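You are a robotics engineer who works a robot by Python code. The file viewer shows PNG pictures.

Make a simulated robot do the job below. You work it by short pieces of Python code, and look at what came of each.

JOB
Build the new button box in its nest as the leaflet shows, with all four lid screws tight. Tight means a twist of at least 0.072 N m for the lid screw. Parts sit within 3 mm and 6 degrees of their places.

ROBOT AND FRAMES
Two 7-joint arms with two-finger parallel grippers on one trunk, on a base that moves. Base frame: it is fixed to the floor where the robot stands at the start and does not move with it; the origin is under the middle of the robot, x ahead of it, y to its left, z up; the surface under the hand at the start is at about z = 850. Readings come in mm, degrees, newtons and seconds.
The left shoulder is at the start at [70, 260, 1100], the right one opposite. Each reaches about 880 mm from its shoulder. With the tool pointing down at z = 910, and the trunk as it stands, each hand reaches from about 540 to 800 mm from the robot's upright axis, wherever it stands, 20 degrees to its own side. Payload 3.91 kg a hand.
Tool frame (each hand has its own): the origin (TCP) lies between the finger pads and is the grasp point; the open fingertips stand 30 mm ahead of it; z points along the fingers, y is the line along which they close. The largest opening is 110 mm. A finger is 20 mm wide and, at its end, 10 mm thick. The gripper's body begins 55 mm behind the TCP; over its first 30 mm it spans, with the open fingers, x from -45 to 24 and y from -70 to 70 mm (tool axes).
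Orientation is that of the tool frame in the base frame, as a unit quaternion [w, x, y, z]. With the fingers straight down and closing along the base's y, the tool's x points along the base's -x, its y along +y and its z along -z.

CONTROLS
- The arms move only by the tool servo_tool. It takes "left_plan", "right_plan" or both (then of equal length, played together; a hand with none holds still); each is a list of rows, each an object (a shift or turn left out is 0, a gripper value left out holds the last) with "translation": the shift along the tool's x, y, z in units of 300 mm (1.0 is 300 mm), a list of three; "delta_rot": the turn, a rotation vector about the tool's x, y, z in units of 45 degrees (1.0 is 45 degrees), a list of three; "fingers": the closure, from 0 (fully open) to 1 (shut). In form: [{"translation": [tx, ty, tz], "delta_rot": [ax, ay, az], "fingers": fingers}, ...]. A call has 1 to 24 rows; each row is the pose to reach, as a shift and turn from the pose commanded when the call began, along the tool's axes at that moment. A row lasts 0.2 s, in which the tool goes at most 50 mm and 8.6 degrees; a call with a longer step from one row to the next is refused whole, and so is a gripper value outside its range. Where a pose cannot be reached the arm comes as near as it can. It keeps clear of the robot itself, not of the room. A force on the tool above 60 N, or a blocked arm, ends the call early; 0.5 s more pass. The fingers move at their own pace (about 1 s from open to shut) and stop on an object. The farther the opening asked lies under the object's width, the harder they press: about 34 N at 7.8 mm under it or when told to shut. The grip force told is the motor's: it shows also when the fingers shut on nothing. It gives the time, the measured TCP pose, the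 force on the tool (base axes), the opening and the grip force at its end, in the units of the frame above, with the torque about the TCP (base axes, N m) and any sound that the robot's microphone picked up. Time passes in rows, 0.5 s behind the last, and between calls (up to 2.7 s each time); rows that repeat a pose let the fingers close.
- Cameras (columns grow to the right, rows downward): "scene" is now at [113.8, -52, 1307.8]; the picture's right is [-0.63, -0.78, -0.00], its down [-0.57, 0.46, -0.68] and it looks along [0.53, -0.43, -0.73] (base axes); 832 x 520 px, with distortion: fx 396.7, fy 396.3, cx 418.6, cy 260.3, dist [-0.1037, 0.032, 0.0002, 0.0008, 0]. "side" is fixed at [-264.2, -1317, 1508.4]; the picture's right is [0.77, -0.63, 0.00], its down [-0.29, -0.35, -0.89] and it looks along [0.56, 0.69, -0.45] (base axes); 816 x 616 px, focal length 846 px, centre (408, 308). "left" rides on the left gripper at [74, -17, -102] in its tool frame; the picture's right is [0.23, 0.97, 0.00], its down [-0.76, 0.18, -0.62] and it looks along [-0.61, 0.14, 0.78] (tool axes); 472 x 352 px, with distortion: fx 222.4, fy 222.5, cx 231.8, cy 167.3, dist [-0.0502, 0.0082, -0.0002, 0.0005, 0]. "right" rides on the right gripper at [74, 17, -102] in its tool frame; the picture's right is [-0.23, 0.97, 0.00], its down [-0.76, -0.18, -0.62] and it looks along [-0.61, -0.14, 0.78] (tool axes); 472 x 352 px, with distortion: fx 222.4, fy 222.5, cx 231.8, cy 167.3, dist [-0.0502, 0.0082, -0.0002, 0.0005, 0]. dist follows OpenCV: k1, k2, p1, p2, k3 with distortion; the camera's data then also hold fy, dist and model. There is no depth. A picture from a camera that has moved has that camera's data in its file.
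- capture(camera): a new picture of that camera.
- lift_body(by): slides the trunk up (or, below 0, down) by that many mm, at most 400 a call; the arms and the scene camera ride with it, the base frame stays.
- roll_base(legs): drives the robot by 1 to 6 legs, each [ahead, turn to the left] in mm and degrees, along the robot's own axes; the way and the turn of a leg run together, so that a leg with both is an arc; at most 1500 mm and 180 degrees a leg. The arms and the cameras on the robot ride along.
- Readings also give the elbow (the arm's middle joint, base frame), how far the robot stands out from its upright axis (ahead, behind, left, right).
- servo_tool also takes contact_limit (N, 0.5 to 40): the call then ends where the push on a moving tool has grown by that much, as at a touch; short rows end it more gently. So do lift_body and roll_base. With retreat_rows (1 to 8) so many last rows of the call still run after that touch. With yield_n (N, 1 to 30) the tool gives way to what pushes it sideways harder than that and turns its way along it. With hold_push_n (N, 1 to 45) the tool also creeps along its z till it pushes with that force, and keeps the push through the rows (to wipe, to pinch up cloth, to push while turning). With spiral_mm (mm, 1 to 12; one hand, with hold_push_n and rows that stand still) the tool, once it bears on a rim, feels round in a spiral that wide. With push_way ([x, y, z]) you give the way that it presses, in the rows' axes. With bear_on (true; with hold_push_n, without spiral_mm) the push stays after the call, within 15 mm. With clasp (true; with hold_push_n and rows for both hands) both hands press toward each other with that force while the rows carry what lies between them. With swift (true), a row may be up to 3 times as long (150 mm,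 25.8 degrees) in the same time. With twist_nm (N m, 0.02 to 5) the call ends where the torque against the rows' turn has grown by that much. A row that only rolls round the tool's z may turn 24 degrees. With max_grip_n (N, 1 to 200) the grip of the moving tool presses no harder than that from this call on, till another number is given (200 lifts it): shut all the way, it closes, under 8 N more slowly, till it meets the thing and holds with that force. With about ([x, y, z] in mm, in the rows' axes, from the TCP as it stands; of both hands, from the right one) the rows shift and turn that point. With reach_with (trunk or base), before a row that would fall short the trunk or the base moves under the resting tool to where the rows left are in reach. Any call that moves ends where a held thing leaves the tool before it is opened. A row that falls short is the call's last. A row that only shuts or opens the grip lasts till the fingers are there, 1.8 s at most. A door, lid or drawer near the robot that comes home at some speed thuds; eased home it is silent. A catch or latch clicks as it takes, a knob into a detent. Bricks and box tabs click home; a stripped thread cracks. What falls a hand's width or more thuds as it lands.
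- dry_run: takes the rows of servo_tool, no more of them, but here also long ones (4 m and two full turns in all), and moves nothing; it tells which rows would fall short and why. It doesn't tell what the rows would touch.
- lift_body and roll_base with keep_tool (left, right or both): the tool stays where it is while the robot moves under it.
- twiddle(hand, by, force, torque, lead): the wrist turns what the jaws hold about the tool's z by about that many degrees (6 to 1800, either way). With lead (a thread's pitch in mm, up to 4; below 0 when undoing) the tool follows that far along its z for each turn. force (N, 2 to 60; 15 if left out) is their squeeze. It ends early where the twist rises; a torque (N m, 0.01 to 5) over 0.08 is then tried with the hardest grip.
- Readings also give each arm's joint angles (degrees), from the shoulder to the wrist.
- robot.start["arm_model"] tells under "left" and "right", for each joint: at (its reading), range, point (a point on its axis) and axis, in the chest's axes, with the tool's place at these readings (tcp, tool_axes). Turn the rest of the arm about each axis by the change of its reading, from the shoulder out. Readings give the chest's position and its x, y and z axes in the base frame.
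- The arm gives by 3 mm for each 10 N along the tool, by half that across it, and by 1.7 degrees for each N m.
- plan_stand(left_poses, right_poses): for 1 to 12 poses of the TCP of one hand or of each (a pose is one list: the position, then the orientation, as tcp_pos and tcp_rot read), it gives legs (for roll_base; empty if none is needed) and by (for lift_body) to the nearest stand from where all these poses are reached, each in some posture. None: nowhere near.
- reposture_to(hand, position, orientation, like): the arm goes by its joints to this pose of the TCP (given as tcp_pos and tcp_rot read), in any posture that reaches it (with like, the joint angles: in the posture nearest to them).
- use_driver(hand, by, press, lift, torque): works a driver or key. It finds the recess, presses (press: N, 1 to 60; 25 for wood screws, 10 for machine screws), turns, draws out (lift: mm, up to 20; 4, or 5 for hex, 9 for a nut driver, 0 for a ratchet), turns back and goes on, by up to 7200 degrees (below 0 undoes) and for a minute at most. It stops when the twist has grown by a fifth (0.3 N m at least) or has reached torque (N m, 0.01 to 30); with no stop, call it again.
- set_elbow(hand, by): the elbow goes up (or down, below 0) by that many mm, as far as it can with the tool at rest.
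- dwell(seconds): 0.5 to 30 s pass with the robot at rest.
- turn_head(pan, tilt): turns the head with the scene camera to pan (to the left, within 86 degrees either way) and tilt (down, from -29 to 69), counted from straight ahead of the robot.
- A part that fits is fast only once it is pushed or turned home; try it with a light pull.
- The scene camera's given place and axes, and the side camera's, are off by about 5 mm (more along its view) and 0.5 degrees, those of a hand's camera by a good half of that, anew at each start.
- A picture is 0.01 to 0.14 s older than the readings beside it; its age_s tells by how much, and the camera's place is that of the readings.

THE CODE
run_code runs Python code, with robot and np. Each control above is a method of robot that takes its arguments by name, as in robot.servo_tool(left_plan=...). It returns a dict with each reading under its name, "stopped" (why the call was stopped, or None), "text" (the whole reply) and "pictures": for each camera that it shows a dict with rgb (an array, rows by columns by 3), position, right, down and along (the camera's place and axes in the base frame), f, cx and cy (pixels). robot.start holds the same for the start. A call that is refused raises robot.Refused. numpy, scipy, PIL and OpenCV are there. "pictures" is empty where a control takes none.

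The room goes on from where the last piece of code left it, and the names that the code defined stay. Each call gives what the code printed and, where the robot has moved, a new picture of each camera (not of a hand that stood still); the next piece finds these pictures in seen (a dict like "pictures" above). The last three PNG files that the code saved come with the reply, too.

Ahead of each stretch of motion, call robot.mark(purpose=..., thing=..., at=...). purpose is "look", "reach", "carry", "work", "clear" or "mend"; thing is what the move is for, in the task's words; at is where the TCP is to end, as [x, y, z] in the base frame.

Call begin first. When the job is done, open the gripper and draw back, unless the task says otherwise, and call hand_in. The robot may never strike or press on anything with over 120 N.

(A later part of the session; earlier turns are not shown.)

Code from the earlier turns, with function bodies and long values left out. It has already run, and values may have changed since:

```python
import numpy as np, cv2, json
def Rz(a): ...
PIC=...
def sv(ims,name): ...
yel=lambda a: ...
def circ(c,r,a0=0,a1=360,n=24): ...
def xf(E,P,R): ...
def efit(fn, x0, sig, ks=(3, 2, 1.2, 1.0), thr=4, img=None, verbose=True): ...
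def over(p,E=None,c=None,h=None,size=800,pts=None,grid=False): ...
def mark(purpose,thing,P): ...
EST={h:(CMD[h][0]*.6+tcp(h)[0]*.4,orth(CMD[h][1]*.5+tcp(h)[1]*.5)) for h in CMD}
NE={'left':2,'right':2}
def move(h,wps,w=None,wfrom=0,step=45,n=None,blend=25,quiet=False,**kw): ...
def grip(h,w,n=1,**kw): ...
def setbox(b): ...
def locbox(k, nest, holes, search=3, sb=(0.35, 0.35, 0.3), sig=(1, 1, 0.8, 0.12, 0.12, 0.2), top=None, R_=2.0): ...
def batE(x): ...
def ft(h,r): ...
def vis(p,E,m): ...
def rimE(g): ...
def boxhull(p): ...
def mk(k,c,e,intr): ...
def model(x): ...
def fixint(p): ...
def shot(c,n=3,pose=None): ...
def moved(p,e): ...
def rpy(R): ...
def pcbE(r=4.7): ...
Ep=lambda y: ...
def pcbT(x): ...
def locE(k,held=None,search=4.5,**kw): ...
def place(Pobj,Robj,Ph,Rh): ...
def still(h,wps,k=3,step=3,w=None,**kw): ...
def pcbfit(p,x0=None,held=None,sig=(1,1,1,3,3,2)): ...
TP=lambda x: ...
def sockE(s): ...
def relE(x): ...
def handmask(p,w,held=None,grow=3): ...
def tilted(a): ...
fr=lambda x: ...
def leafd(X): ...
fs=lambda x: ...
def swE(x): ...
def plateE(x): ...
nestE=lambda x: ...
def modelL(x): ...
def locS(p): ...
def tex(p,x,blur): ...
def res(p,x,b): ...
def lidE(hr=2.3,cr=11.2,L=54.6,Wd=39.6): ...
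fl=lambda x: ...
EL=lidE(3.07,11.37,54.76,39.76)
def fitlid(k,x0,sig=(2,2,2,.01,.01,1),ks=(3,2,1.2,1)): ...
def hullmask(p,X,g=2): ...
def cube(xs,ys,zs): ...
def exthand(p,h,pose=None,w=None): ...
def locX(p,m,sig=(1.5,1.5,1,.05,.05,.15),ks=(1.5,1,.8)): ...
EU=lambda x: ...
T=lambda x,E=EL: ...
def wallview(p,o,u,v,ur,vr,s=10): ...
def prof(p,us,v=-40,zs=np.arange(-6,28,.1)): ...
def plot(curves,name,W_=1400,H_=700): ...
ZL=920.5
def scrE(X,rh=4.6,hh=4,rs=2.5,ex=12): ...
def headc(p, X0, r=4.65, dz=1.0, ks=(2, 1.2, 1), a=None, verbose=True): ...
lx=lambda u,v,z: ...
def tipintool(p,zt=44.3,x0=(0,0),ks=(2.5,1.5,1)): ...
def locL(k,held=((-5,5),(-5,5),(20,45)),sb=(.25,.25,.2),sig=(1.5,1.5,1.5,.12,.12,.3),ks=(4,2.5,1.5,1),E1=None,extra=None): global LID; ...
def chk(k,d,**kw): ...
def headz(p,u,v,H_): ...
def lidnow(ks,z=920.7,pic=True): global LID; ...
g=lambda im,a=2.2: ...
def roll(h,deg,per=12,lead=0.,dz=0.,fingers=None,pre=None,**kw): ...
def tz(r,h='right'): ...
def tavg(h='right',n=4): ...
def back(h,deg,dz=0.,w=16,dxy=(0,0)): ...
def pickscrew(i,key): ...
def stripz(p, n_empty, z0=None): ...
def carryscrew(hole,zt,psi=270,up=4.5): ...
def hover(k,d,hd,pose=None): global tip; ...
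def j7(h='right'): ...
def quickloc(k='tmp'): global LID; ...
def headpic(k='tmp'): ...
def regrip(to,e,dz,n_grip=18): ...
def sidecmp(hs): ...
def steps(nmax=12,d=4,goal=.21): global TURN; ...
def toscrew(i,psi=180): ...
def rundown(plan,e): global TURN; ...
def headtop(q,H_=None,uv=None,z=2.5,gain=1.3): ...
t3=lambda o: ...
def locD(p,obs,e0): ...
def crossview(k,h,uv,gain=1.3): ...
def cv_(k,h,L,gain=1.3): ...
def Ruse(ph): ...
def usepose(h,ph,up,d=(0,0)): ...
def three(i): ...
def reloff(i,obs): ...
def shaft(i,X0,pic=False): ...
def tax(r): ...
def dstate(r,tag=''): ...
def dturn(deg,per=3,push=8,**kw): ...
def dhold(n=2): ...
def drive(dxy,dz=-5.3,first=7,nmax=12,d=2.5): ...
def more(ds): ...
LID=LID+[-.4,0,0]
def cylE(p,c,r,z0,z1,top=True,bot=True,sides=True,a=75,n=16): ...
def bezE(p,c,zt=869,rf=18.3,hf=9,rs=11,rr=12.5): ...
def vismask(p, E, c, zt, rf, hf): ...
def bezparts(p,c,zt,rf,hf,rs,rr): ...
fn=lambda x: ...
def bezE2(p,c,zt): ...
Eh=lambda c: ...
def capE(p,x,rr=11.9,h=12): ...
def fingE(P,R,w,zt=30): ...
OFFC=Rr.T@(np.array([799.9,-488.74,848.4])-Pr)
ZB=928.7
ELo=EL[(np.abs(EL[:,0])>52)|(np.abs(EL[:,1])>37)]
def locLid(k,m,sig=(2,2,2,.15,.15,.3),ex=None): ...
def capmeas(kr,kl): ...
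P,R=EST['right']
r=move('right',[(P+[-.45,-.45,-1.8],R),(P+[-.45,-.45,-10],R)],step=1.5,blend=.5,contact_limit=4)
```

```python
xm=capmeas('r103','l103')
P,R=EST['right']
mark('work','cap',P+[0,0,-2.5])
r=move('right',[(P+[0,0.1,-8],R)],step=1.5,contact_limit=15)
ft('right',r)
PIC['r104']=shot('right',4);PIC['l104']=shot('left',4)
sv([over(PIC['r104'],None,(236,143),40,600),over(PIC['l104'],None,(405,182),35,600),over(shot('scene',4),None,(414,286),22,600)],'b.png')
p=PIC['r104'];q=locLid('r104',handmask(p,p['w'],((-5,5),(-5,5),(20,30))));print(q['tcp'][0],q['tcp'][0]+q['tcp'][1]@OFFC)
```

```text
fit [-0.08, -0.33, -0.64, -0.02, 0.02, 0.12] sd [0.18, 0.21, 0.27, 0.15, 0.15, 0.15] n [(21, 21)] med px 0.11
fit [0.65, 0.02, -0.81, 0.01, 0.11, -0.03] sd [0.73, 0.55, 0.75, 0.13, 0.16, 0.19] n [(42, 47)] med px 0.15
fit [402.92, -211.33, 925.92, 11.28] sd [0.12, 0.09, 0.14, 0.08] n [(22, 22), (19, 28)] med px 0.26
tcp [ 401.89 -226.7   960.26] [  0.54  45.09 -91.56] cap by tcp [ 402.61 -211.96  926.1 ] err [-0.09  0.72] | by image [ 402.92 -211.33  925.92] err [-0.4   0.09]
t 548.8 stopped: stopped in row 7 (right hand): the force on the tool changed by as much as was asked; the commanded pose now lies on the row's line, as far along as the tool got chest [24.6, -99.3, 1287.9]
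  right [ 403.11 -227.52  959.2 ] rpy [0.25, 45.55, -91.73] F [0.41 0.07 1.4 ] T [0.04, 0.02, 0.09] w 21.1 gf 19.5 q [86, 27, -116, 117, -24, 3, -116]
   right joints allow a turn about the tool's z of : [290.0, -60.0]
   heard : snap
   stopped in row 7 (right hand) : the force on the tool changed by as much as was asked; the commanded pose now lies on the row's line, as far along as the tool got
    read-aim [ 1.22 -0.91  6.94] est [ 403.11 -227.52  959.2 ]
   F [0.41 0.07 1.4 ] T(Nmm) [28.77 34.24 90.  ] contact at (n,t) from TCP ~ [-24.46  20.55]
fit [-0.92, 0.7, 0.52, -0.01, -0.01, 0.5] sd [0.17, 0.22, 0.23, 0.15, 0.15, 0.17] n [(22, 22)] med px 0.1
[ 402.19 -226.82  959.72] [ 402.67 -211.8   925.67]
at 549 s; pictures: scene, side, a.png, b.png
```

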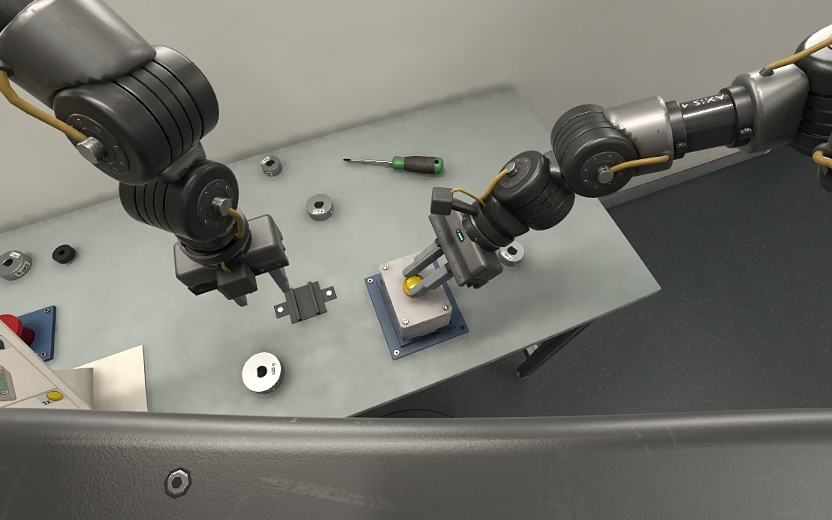

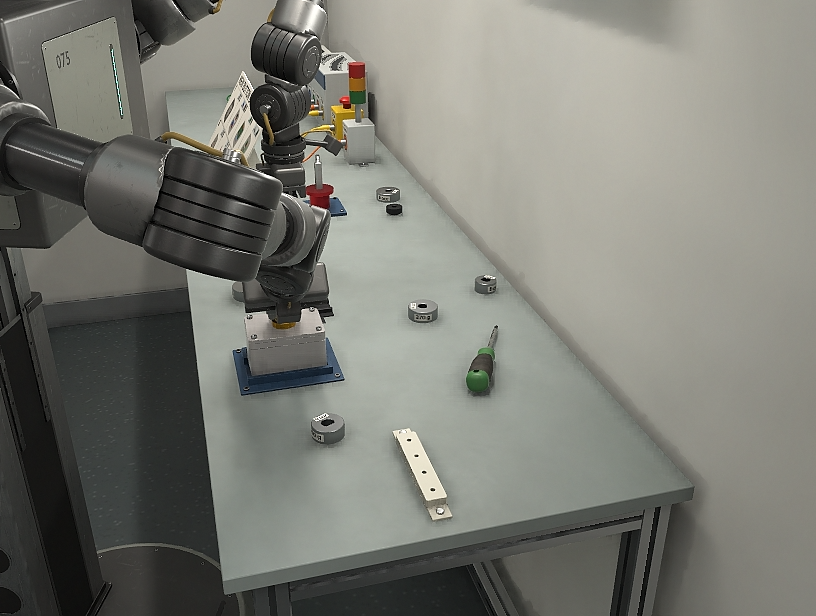

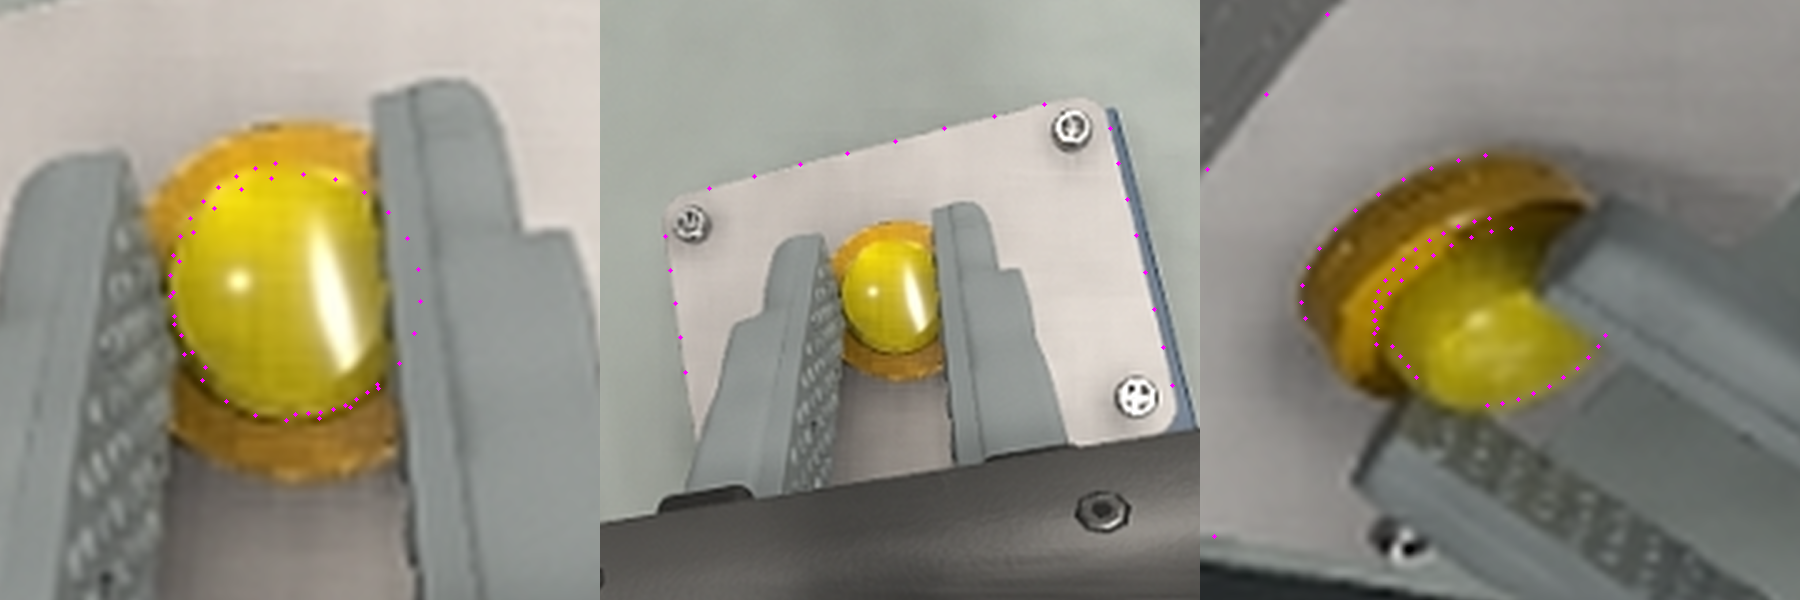

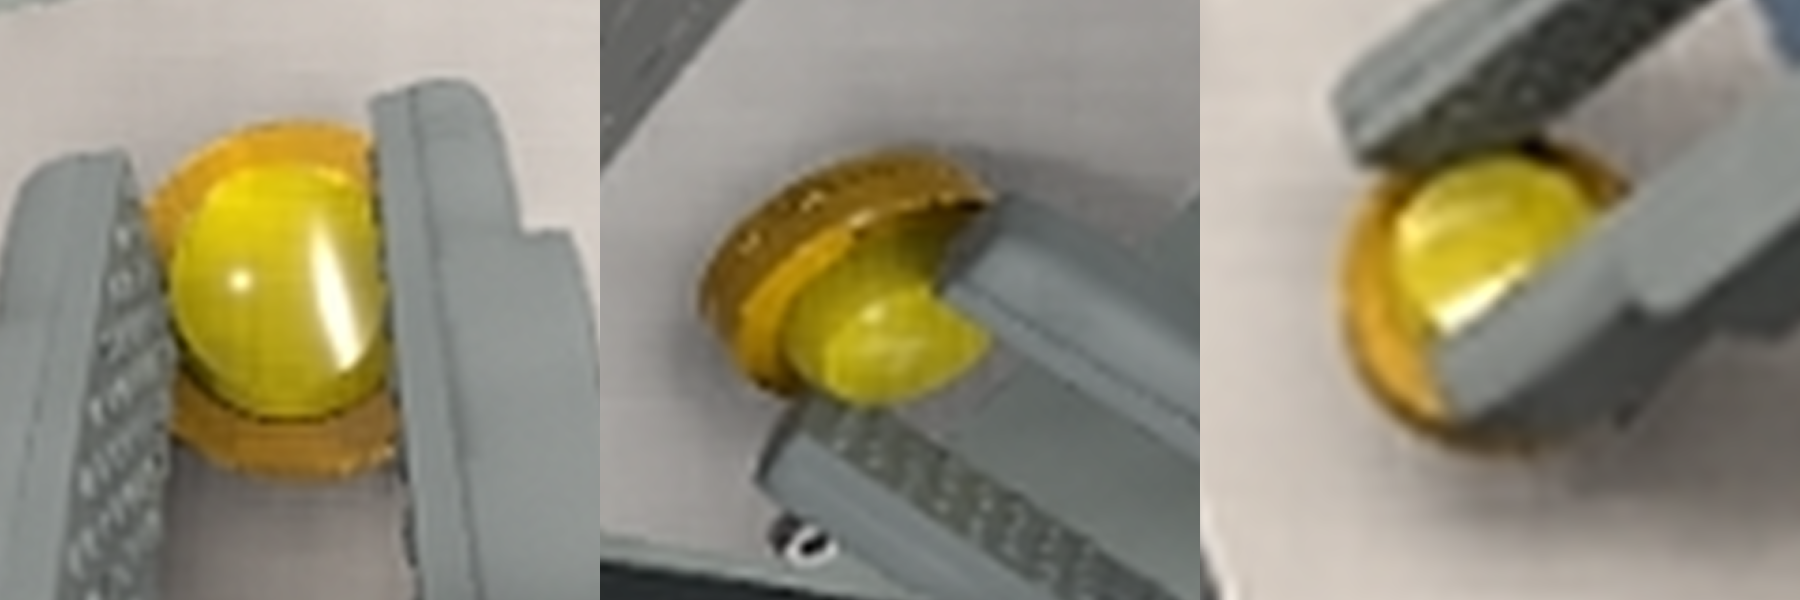

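```python
EST['right']=q['tcp'];P,R=EST['right']
mark('work','cap',P+[0,0,2])
r=still('right',[(P+[0,0,2.0],R)],k=2,step=2)
PIC['r105']=shot('right',4);PIC['l105']=shot('left',4)
p=PIC['r105'];q=locLid('r105',handmask(p,p['w'],((-5,5),(-5,5),(20,30))));print('tcp relative to lid',q['tcp'][0],q['tcp'][0]+q['tcp'][1]@OFFC)
sv([over(PIC['r105'],None,(236,143),40,600),over(PIC['l105'],None,(405,182),35,600)],'b.png')
```

```text
t 549.4 stopped: None chest [24.6, -99.2, 1288.0]
  right [ 400.98 -226.37  960.3 ] rpy [0.15, 45.05, -91.84] F [ 0.44 -1.01  0.3 ] T [-0.01, 0.0, -0.02] w 21.1 gf 18.3 q [86, 26, -116, 118, -24, 2, -116]
   left_mean force : [0.1, -0.32, 0.22]
   right_mean force : [1.46, -0.72, 0.62]
   right joints allow a turn about the tool's z of : [290.0, -60.0]
   heard : pop
   F [ 1.63 -0.08  0.62] T(Nmm) [ -9.18  -3.97 -20.  ] contact at (n,t) from TCP ~ [  6.41 -14.8 ]
fit [-0.46, -0.06, -0.83, 0.0, 0.02, 0.19] sd [0.18, 0.22, 0.25, 0.15, 0.15, 0.16] n [(21, 21)] med px 0.11
tcp relative to lid [ 401.73 -226.88  960.89] [ 402.15 -211.86  926.84]
at 549 s; pictures: scene, side, b.png
```

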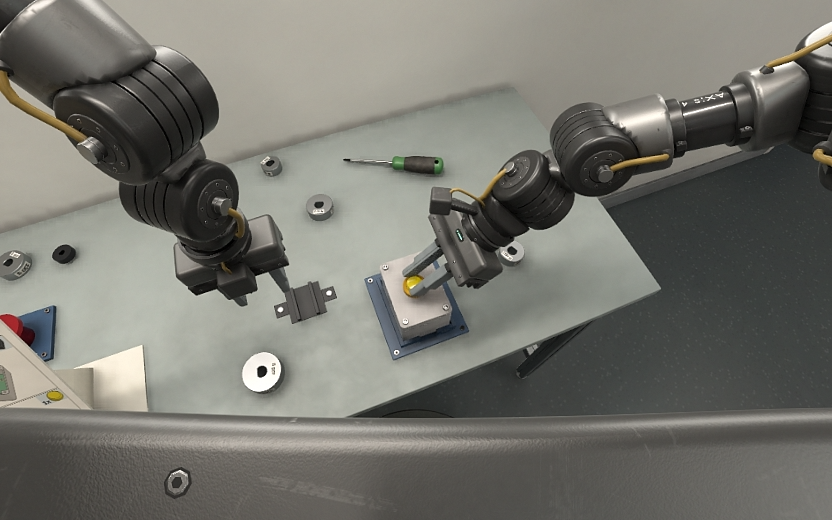

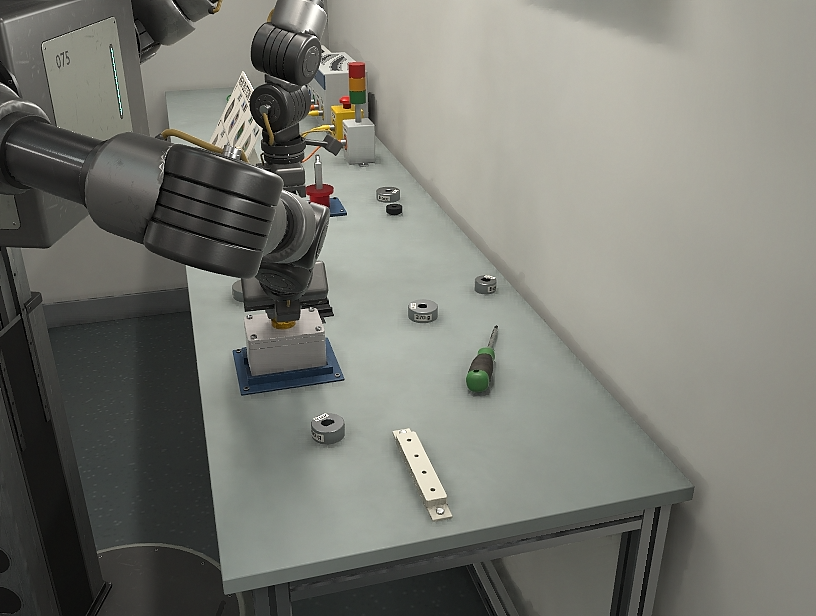

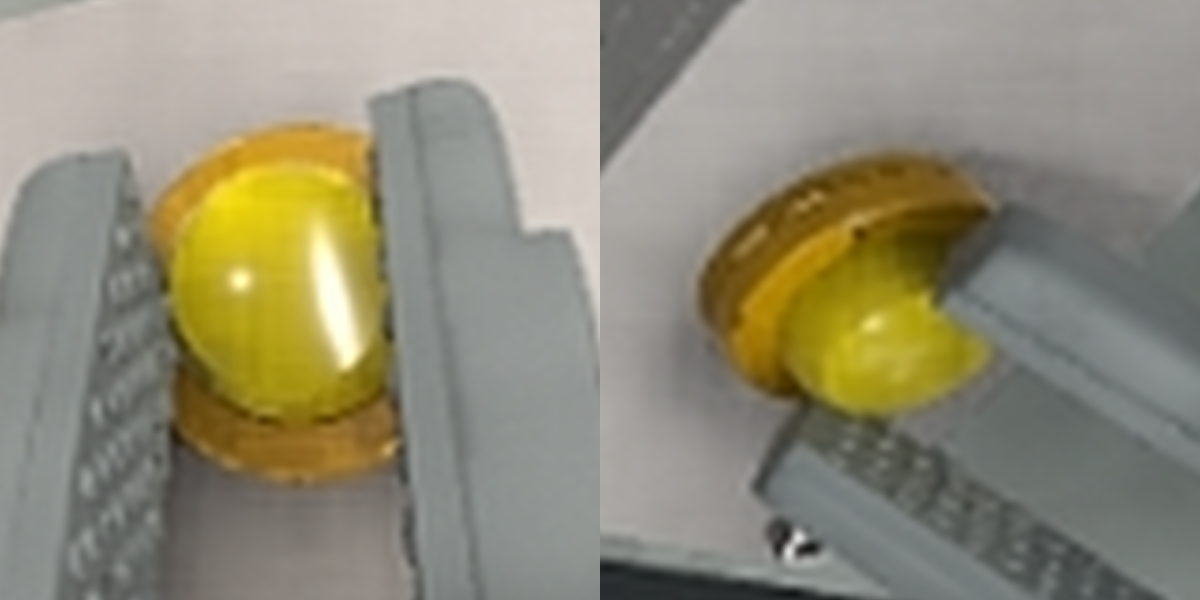

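```python
ql=PIC['l102']
def asl(k): q=dict(ql);q['rgb']=PIC[k]['rgb'];return q
ims=[];ims2=[]
for kr,kl in (('r101','l101'),('r104','l104'),('r105','l105')):
    Pr,Rr=PIC[kr]['tcp'];q=asl(kl)
    ims.append(g(over(q,np.vstack([fingE(Pr,Rr,22.5),circ([LID[0],LID[1],ZB],17)]),(408,183),28,600),1.3));ims2.append(g(over(q,None,(408,183),28,600),1.6))
sv([np.concatenate([np.concatenate(ims,1),np.concatenate(ims2,1)],0)],'a.png')
def dif(a,b,c,h):
    A=over(PIC[a],None,c,h,600).astype(float);Bb=over(PIC[b],None,c,h,600).astype(float);return np.clip(128+3*(Bb-A),0,255).astype(np.uint8)
sv([np.concatenate([np.concatenate([dif('l102','l103',(402,175),55),dif('l103','l104',(402,175),55),dif('l104','l105',(402,175),55)],1),np.concatenate([dif('r102','r103',(236,143),35),dif('r103','r104',(236,143),35),dif('r104','r105',(236,143),35)],1)],0)],'b.png')
```

```text
at 549 s; pictures: a.png, b.png
```

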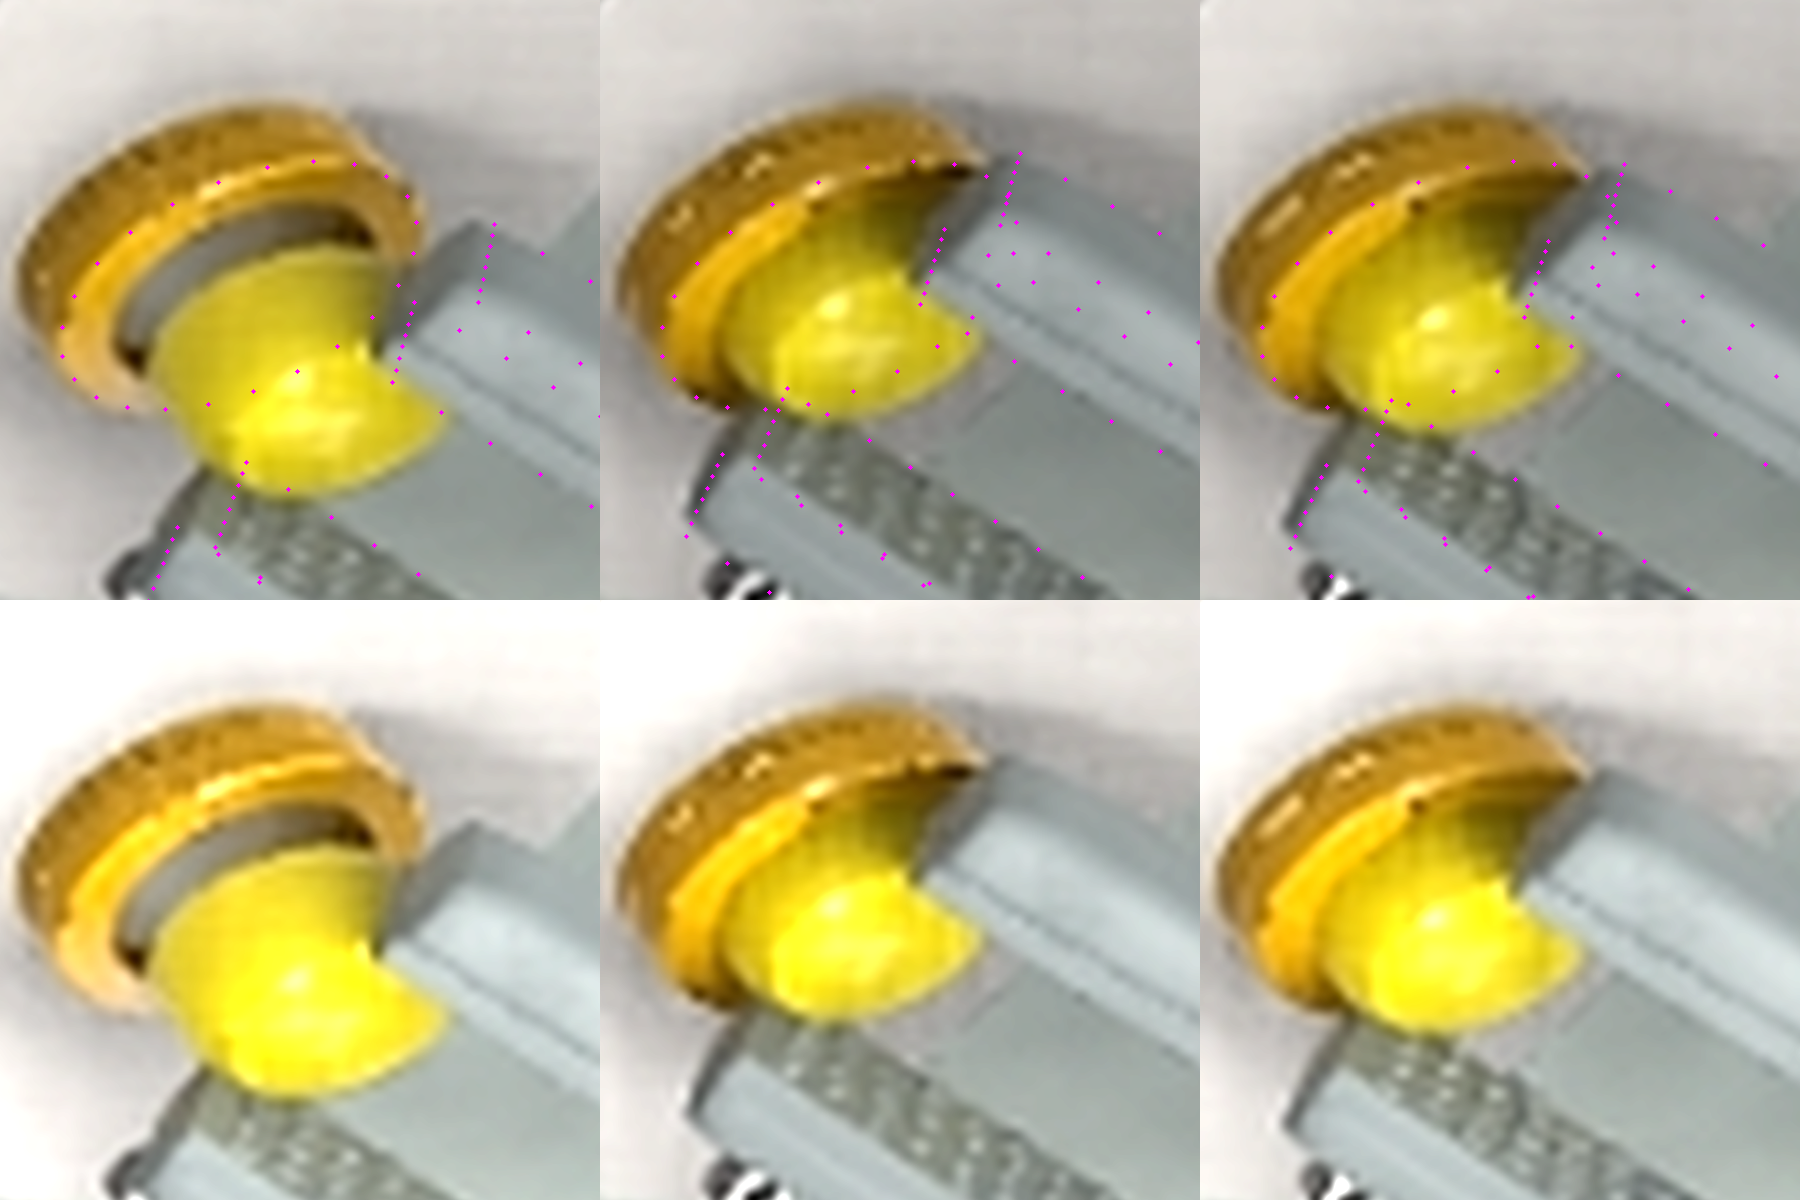

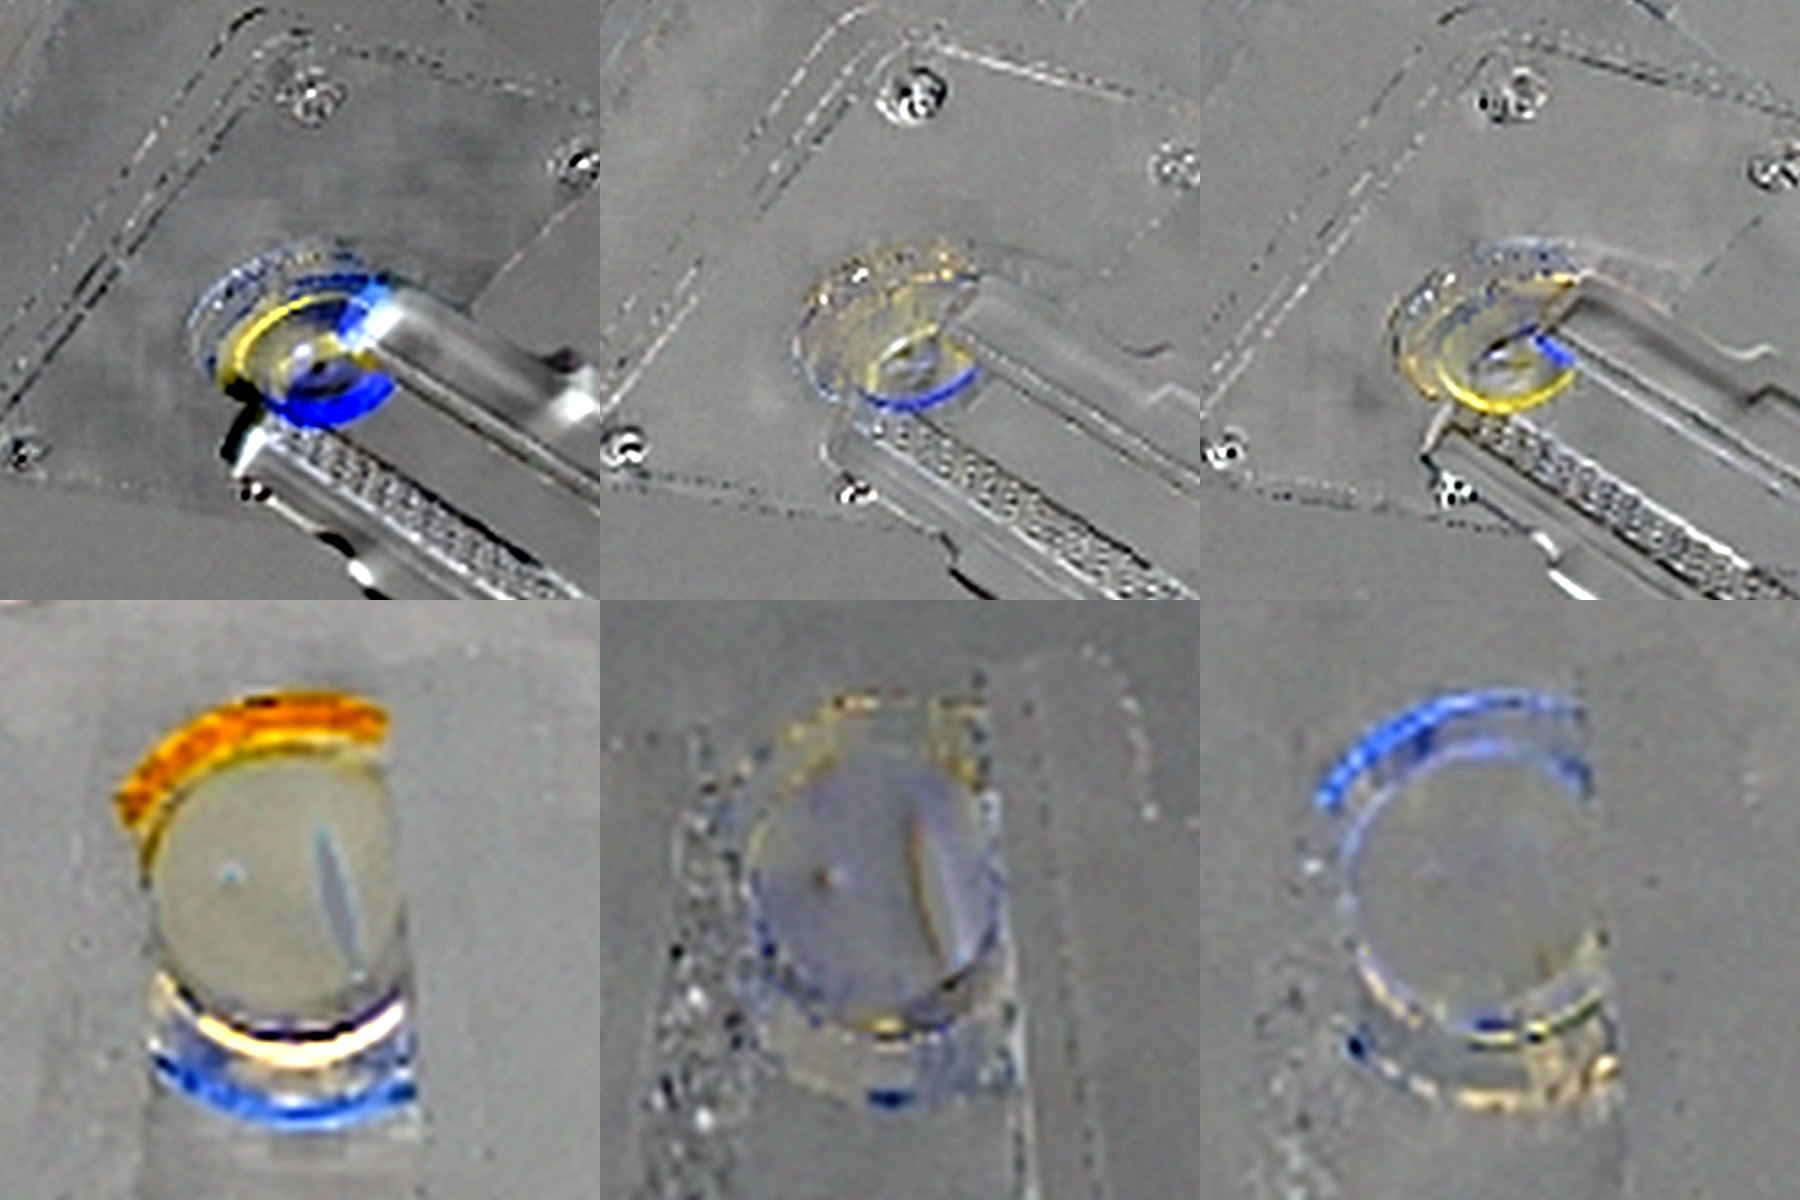

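```python
EST['right']=PIC['r105']['tcp'];P,R=EST['right']
mark('mend','cap',P)
r=grip('right',28)
PIC['r106']=shot('right',4);PIC['l106']=shot('left',4)
p=PIC['r106'];q=locLid('r106',handmask(p,p['w'],((-5,5),(-5,5),(20,30))));print('tcp relative to lid',q['tcp'][0])
def captop(k,z0):
    q=asl(k);fn=lambda x:[(q,circ([LID[0],LID[1],x[0]],11.3,205,285,12))]
    return efit(fn,[z0],[3],ks=(2.5,1.5,1),img=yel,verbose=False)[0].round(2)
print({k:captop(k,z) for k,z in (('l102',942),('l103',937),('l104',936),('l105',937),('l106',936))})
sv([over(PIC['r106'],None,(236,143),40,600),g(over(asl('l104'),None,(408,183),28,600),1.2),g(over(asl('l106'),None,(408,183),28,600),1.2)],'b.png')
```

```text
t 550.5 stopped: None chest [24.7, -99.3, 1288.0]
  right [ 402.29 -226.13  960.2 ] rpy [0.11, 45.19, -91.86] F [ 0.13 -0.05  0.8 ] T [-0.01, -0.01, 0.0] w 30.3 gf 0.1 q [86, 26, -116, 118, -24, 2, -116]
   left_mean force : [0.03, 0.08, 0.38]
   right_mean force : [0.01, -0.21, 0.28]
   right joints allow a turn about the tool's z of : [290.0, -60.0]
fit [0.47, 0.76, -0.03, -0.01, 0.04, 0.0] sd [0.19, 0.23, 0.34, 0.15, 0.15, 0.15] n [(19, 20)] med px 0.16
tcp relative to lid [ 402.2  -226.12  960.86]
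{'l102': np.float64(941.64), 'l103': np.float64(936.76), 'l104': np.float64(935.58), 'l105': np.float64(936.81), 'l106': np.float64(936.88)}
at 551 s; pictures: scene, right, side, b.png
```

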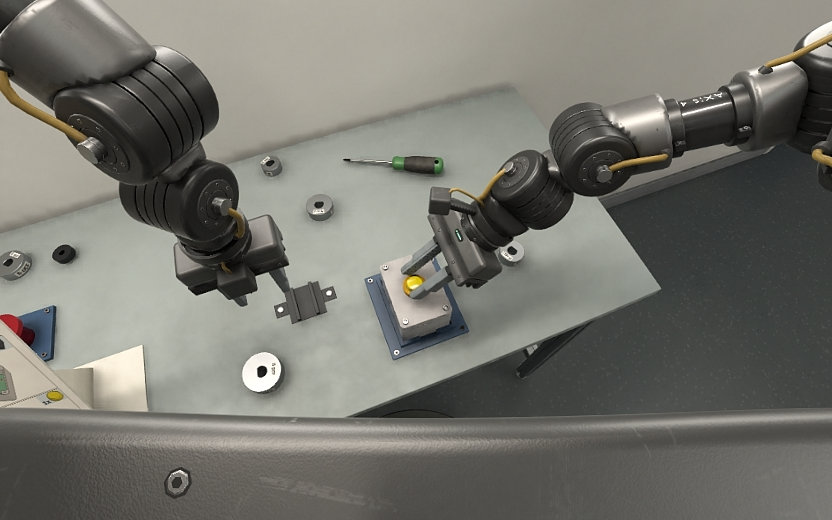

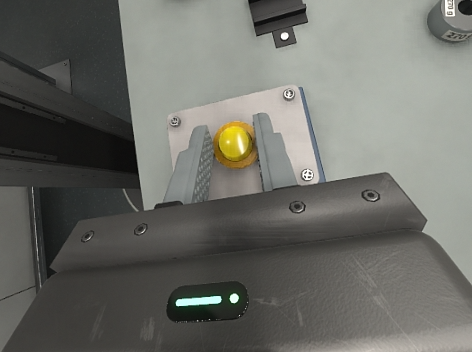

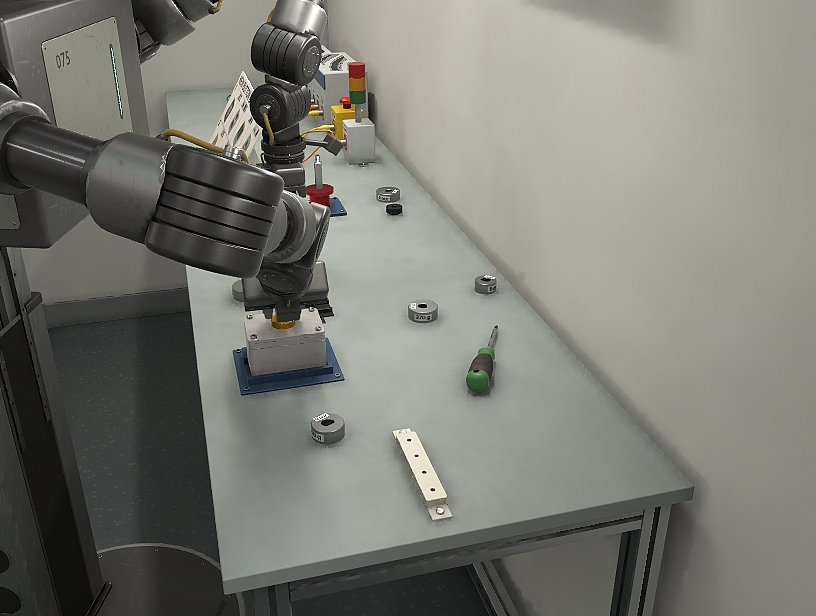

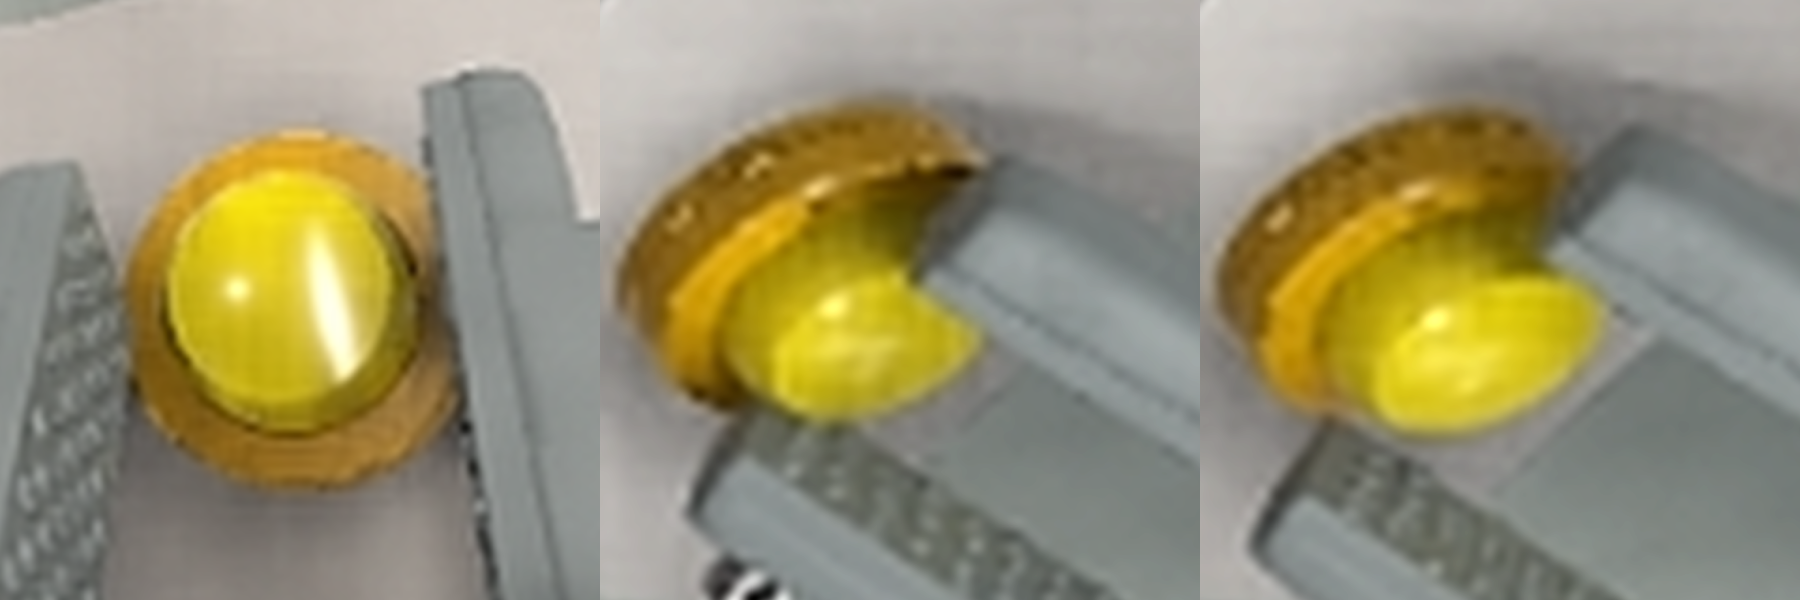

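```python
EST['right']=q['tcp'];P,R=EST['right']
mark('mend','cap',P+[0,0,2])
r=move('right',[(P+[0,0,2.0],R)],step=3,n=1)
r=grip('right',0,max_grip_n=22)
PIC['r107']=shot('right',4);PIC['l107']=shot('left',4)
p=PIC['r107'];q=locLid('r107',handmask(p,p['w'],((-5,5),(-5,5),(20,30))));print('tcp relative to lid',q['tcp'][0],captop('l107',937))
sv([over(PIC['r107'],None,(236,143),40,600),g(over(asl('l107'),None,(408,183),28,600),1.2)],'b.png')
```

```text
t 551.3 stopped: None chest [24.9, -99.2, 1288.0]
  right [ 401.83 -225.57  962.7 ] rpy [-0.1, 45.16, -91.95] F [ 0.53 -0.21  0.3 ] T [-0.02, 0.02, 0.03] w 27.5 gf 0.0 q [86, 26, -116, 118, -25, 3, -115]
   right joints allow a turn about the tool's z of : [290.0, -60.0]
    read-aim [-0.37  0.55 -0.16] est [ 402.02 -225.84  962.78]
t 552.1 stopped: None chest [24.8, -99.2, 1288.0]
  right [ 401.48 -225.5   962.6 ] rpy [-0.1, 45.16, -91.95] F [-0.28  0.64 -0.1 ] T [0.0, -0.01, -0.01] w 20.6 gf 20.2 q [86, 26, -116, 118, -25, 3, -116]
   left_mean force : [0.17, 0.12, 0.29]
   right_mean force : [0.19, -0.25, 0.13]
   right joints allow a turn about the tool's z of : [290.0, -60.0]
fit [0.15, -0.44, 0.33, 0.02, -0.04, 0.39] sd [0.19, 0.22, 0.27, 0.15, 0.15, 0.16] n [(21, 21)] med px 0.11
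tcp relative to lid [ 402.17 -226.28  963.11] 936.88
at 552 s; pictures: scene, right, side, b.png
```

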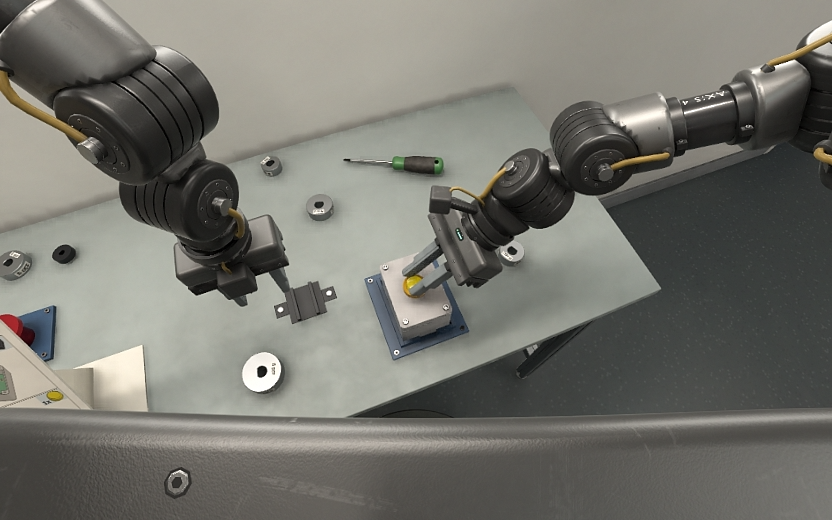

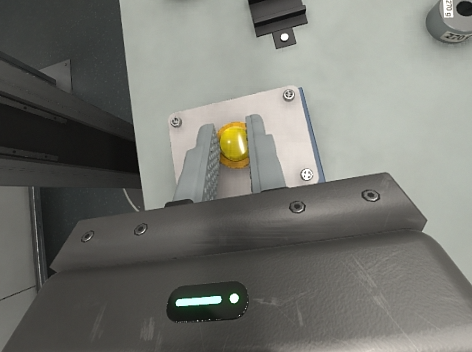

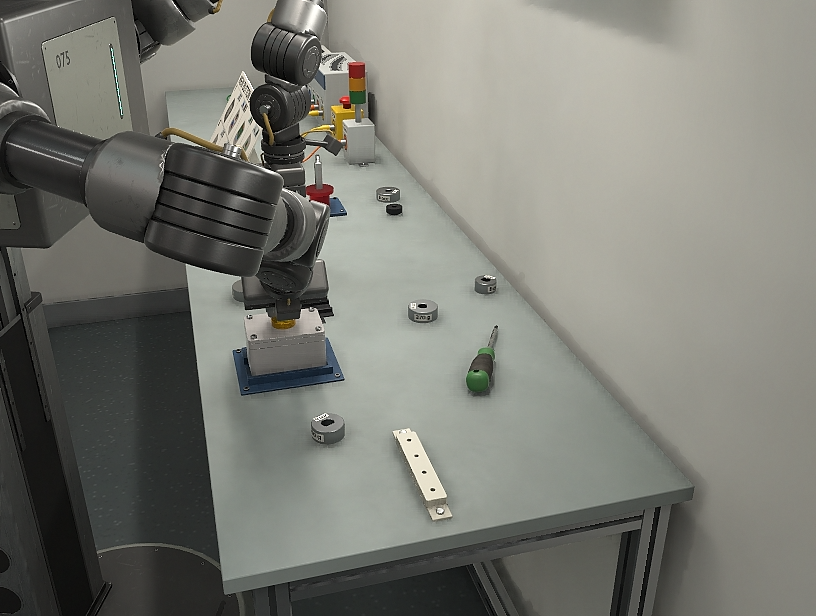

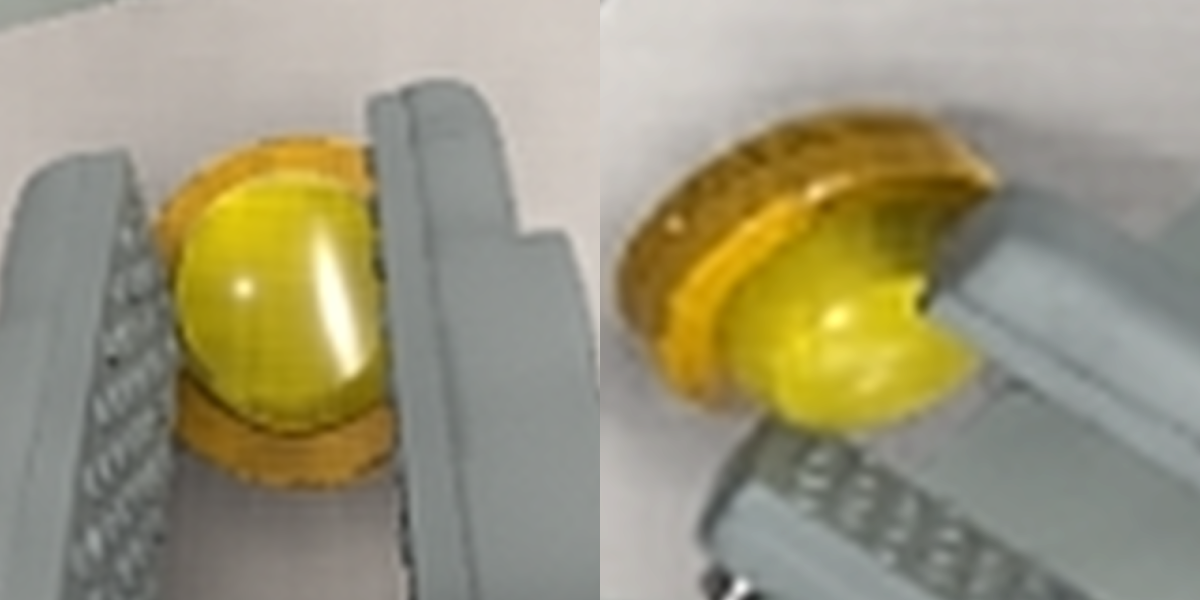

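```python
EST['right']=q['tcp'];P,R=EST['right'];PSEAT=P.copy()
OFFC=R.T@(np.array([LID[0],LID[1],926.0])-P);print(OFFC)
mark('mend','cap',P+[0,0,12])
r=move('right',[(P+[0,0,12],R)],step=5)
PIC['r108']=shot('right',4);PIC['l108']=shot('left',4)
xm=capmeas('r108','l108');print(EST['right'][0]-PSEAT)
```

```text
[-15.85   0.01  36.78]
t 553.0 stopped: None chest [24.8, -99.3, 1288.0]
  right [ 402.97 -226.93  973.6 ] rpy [0.11, 45.19, -91.86] F [-1.01  0.32 -0.2 ] T [-0.03, 0.01, -0.04] w 20.6 gf 20.0 q [87, 27, -115, 119, -25, 3, -114]
   right joints allow a turn about the tool's z of : [290.0, -60.0]
    read-aim [ 0.79 -0.64 -1.51] est [ 402.44 -226.5   974.61]
fit [0.17, -0.2, 0.17, -0.01, 0.0, 0.15] sd [0.22, 0.26, 0.37, 0.15, 0.15, 0.16] n [(19, 20)] med px 0.1
fit [0.41, 0.01, -1.04, 0.04, 0.33, 0.17] sd [0.81, 0.61, 0.83, 0.14, 0.24, 0.2] n [(46, 49)] med px 0.19
fit [402.67, -212.06, 936.79, 11.62] sd [0.12, 0.07, 0.12, 0.06] n [(22, 22), (27, 28)] med px 0.16
tcp [ 402.61 -226.7   974.78] [  0.1  45.3 -91.2] cap by tcp [ 402.99 -211.7   937.65] err [-0.46  0.46] | by image [ 402.67 -212.06  936.79] err [-0.14  0.82]
[ 0.44 -0.41 11.67]
at 553 s; pictures: scene, right, side, a.png
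```

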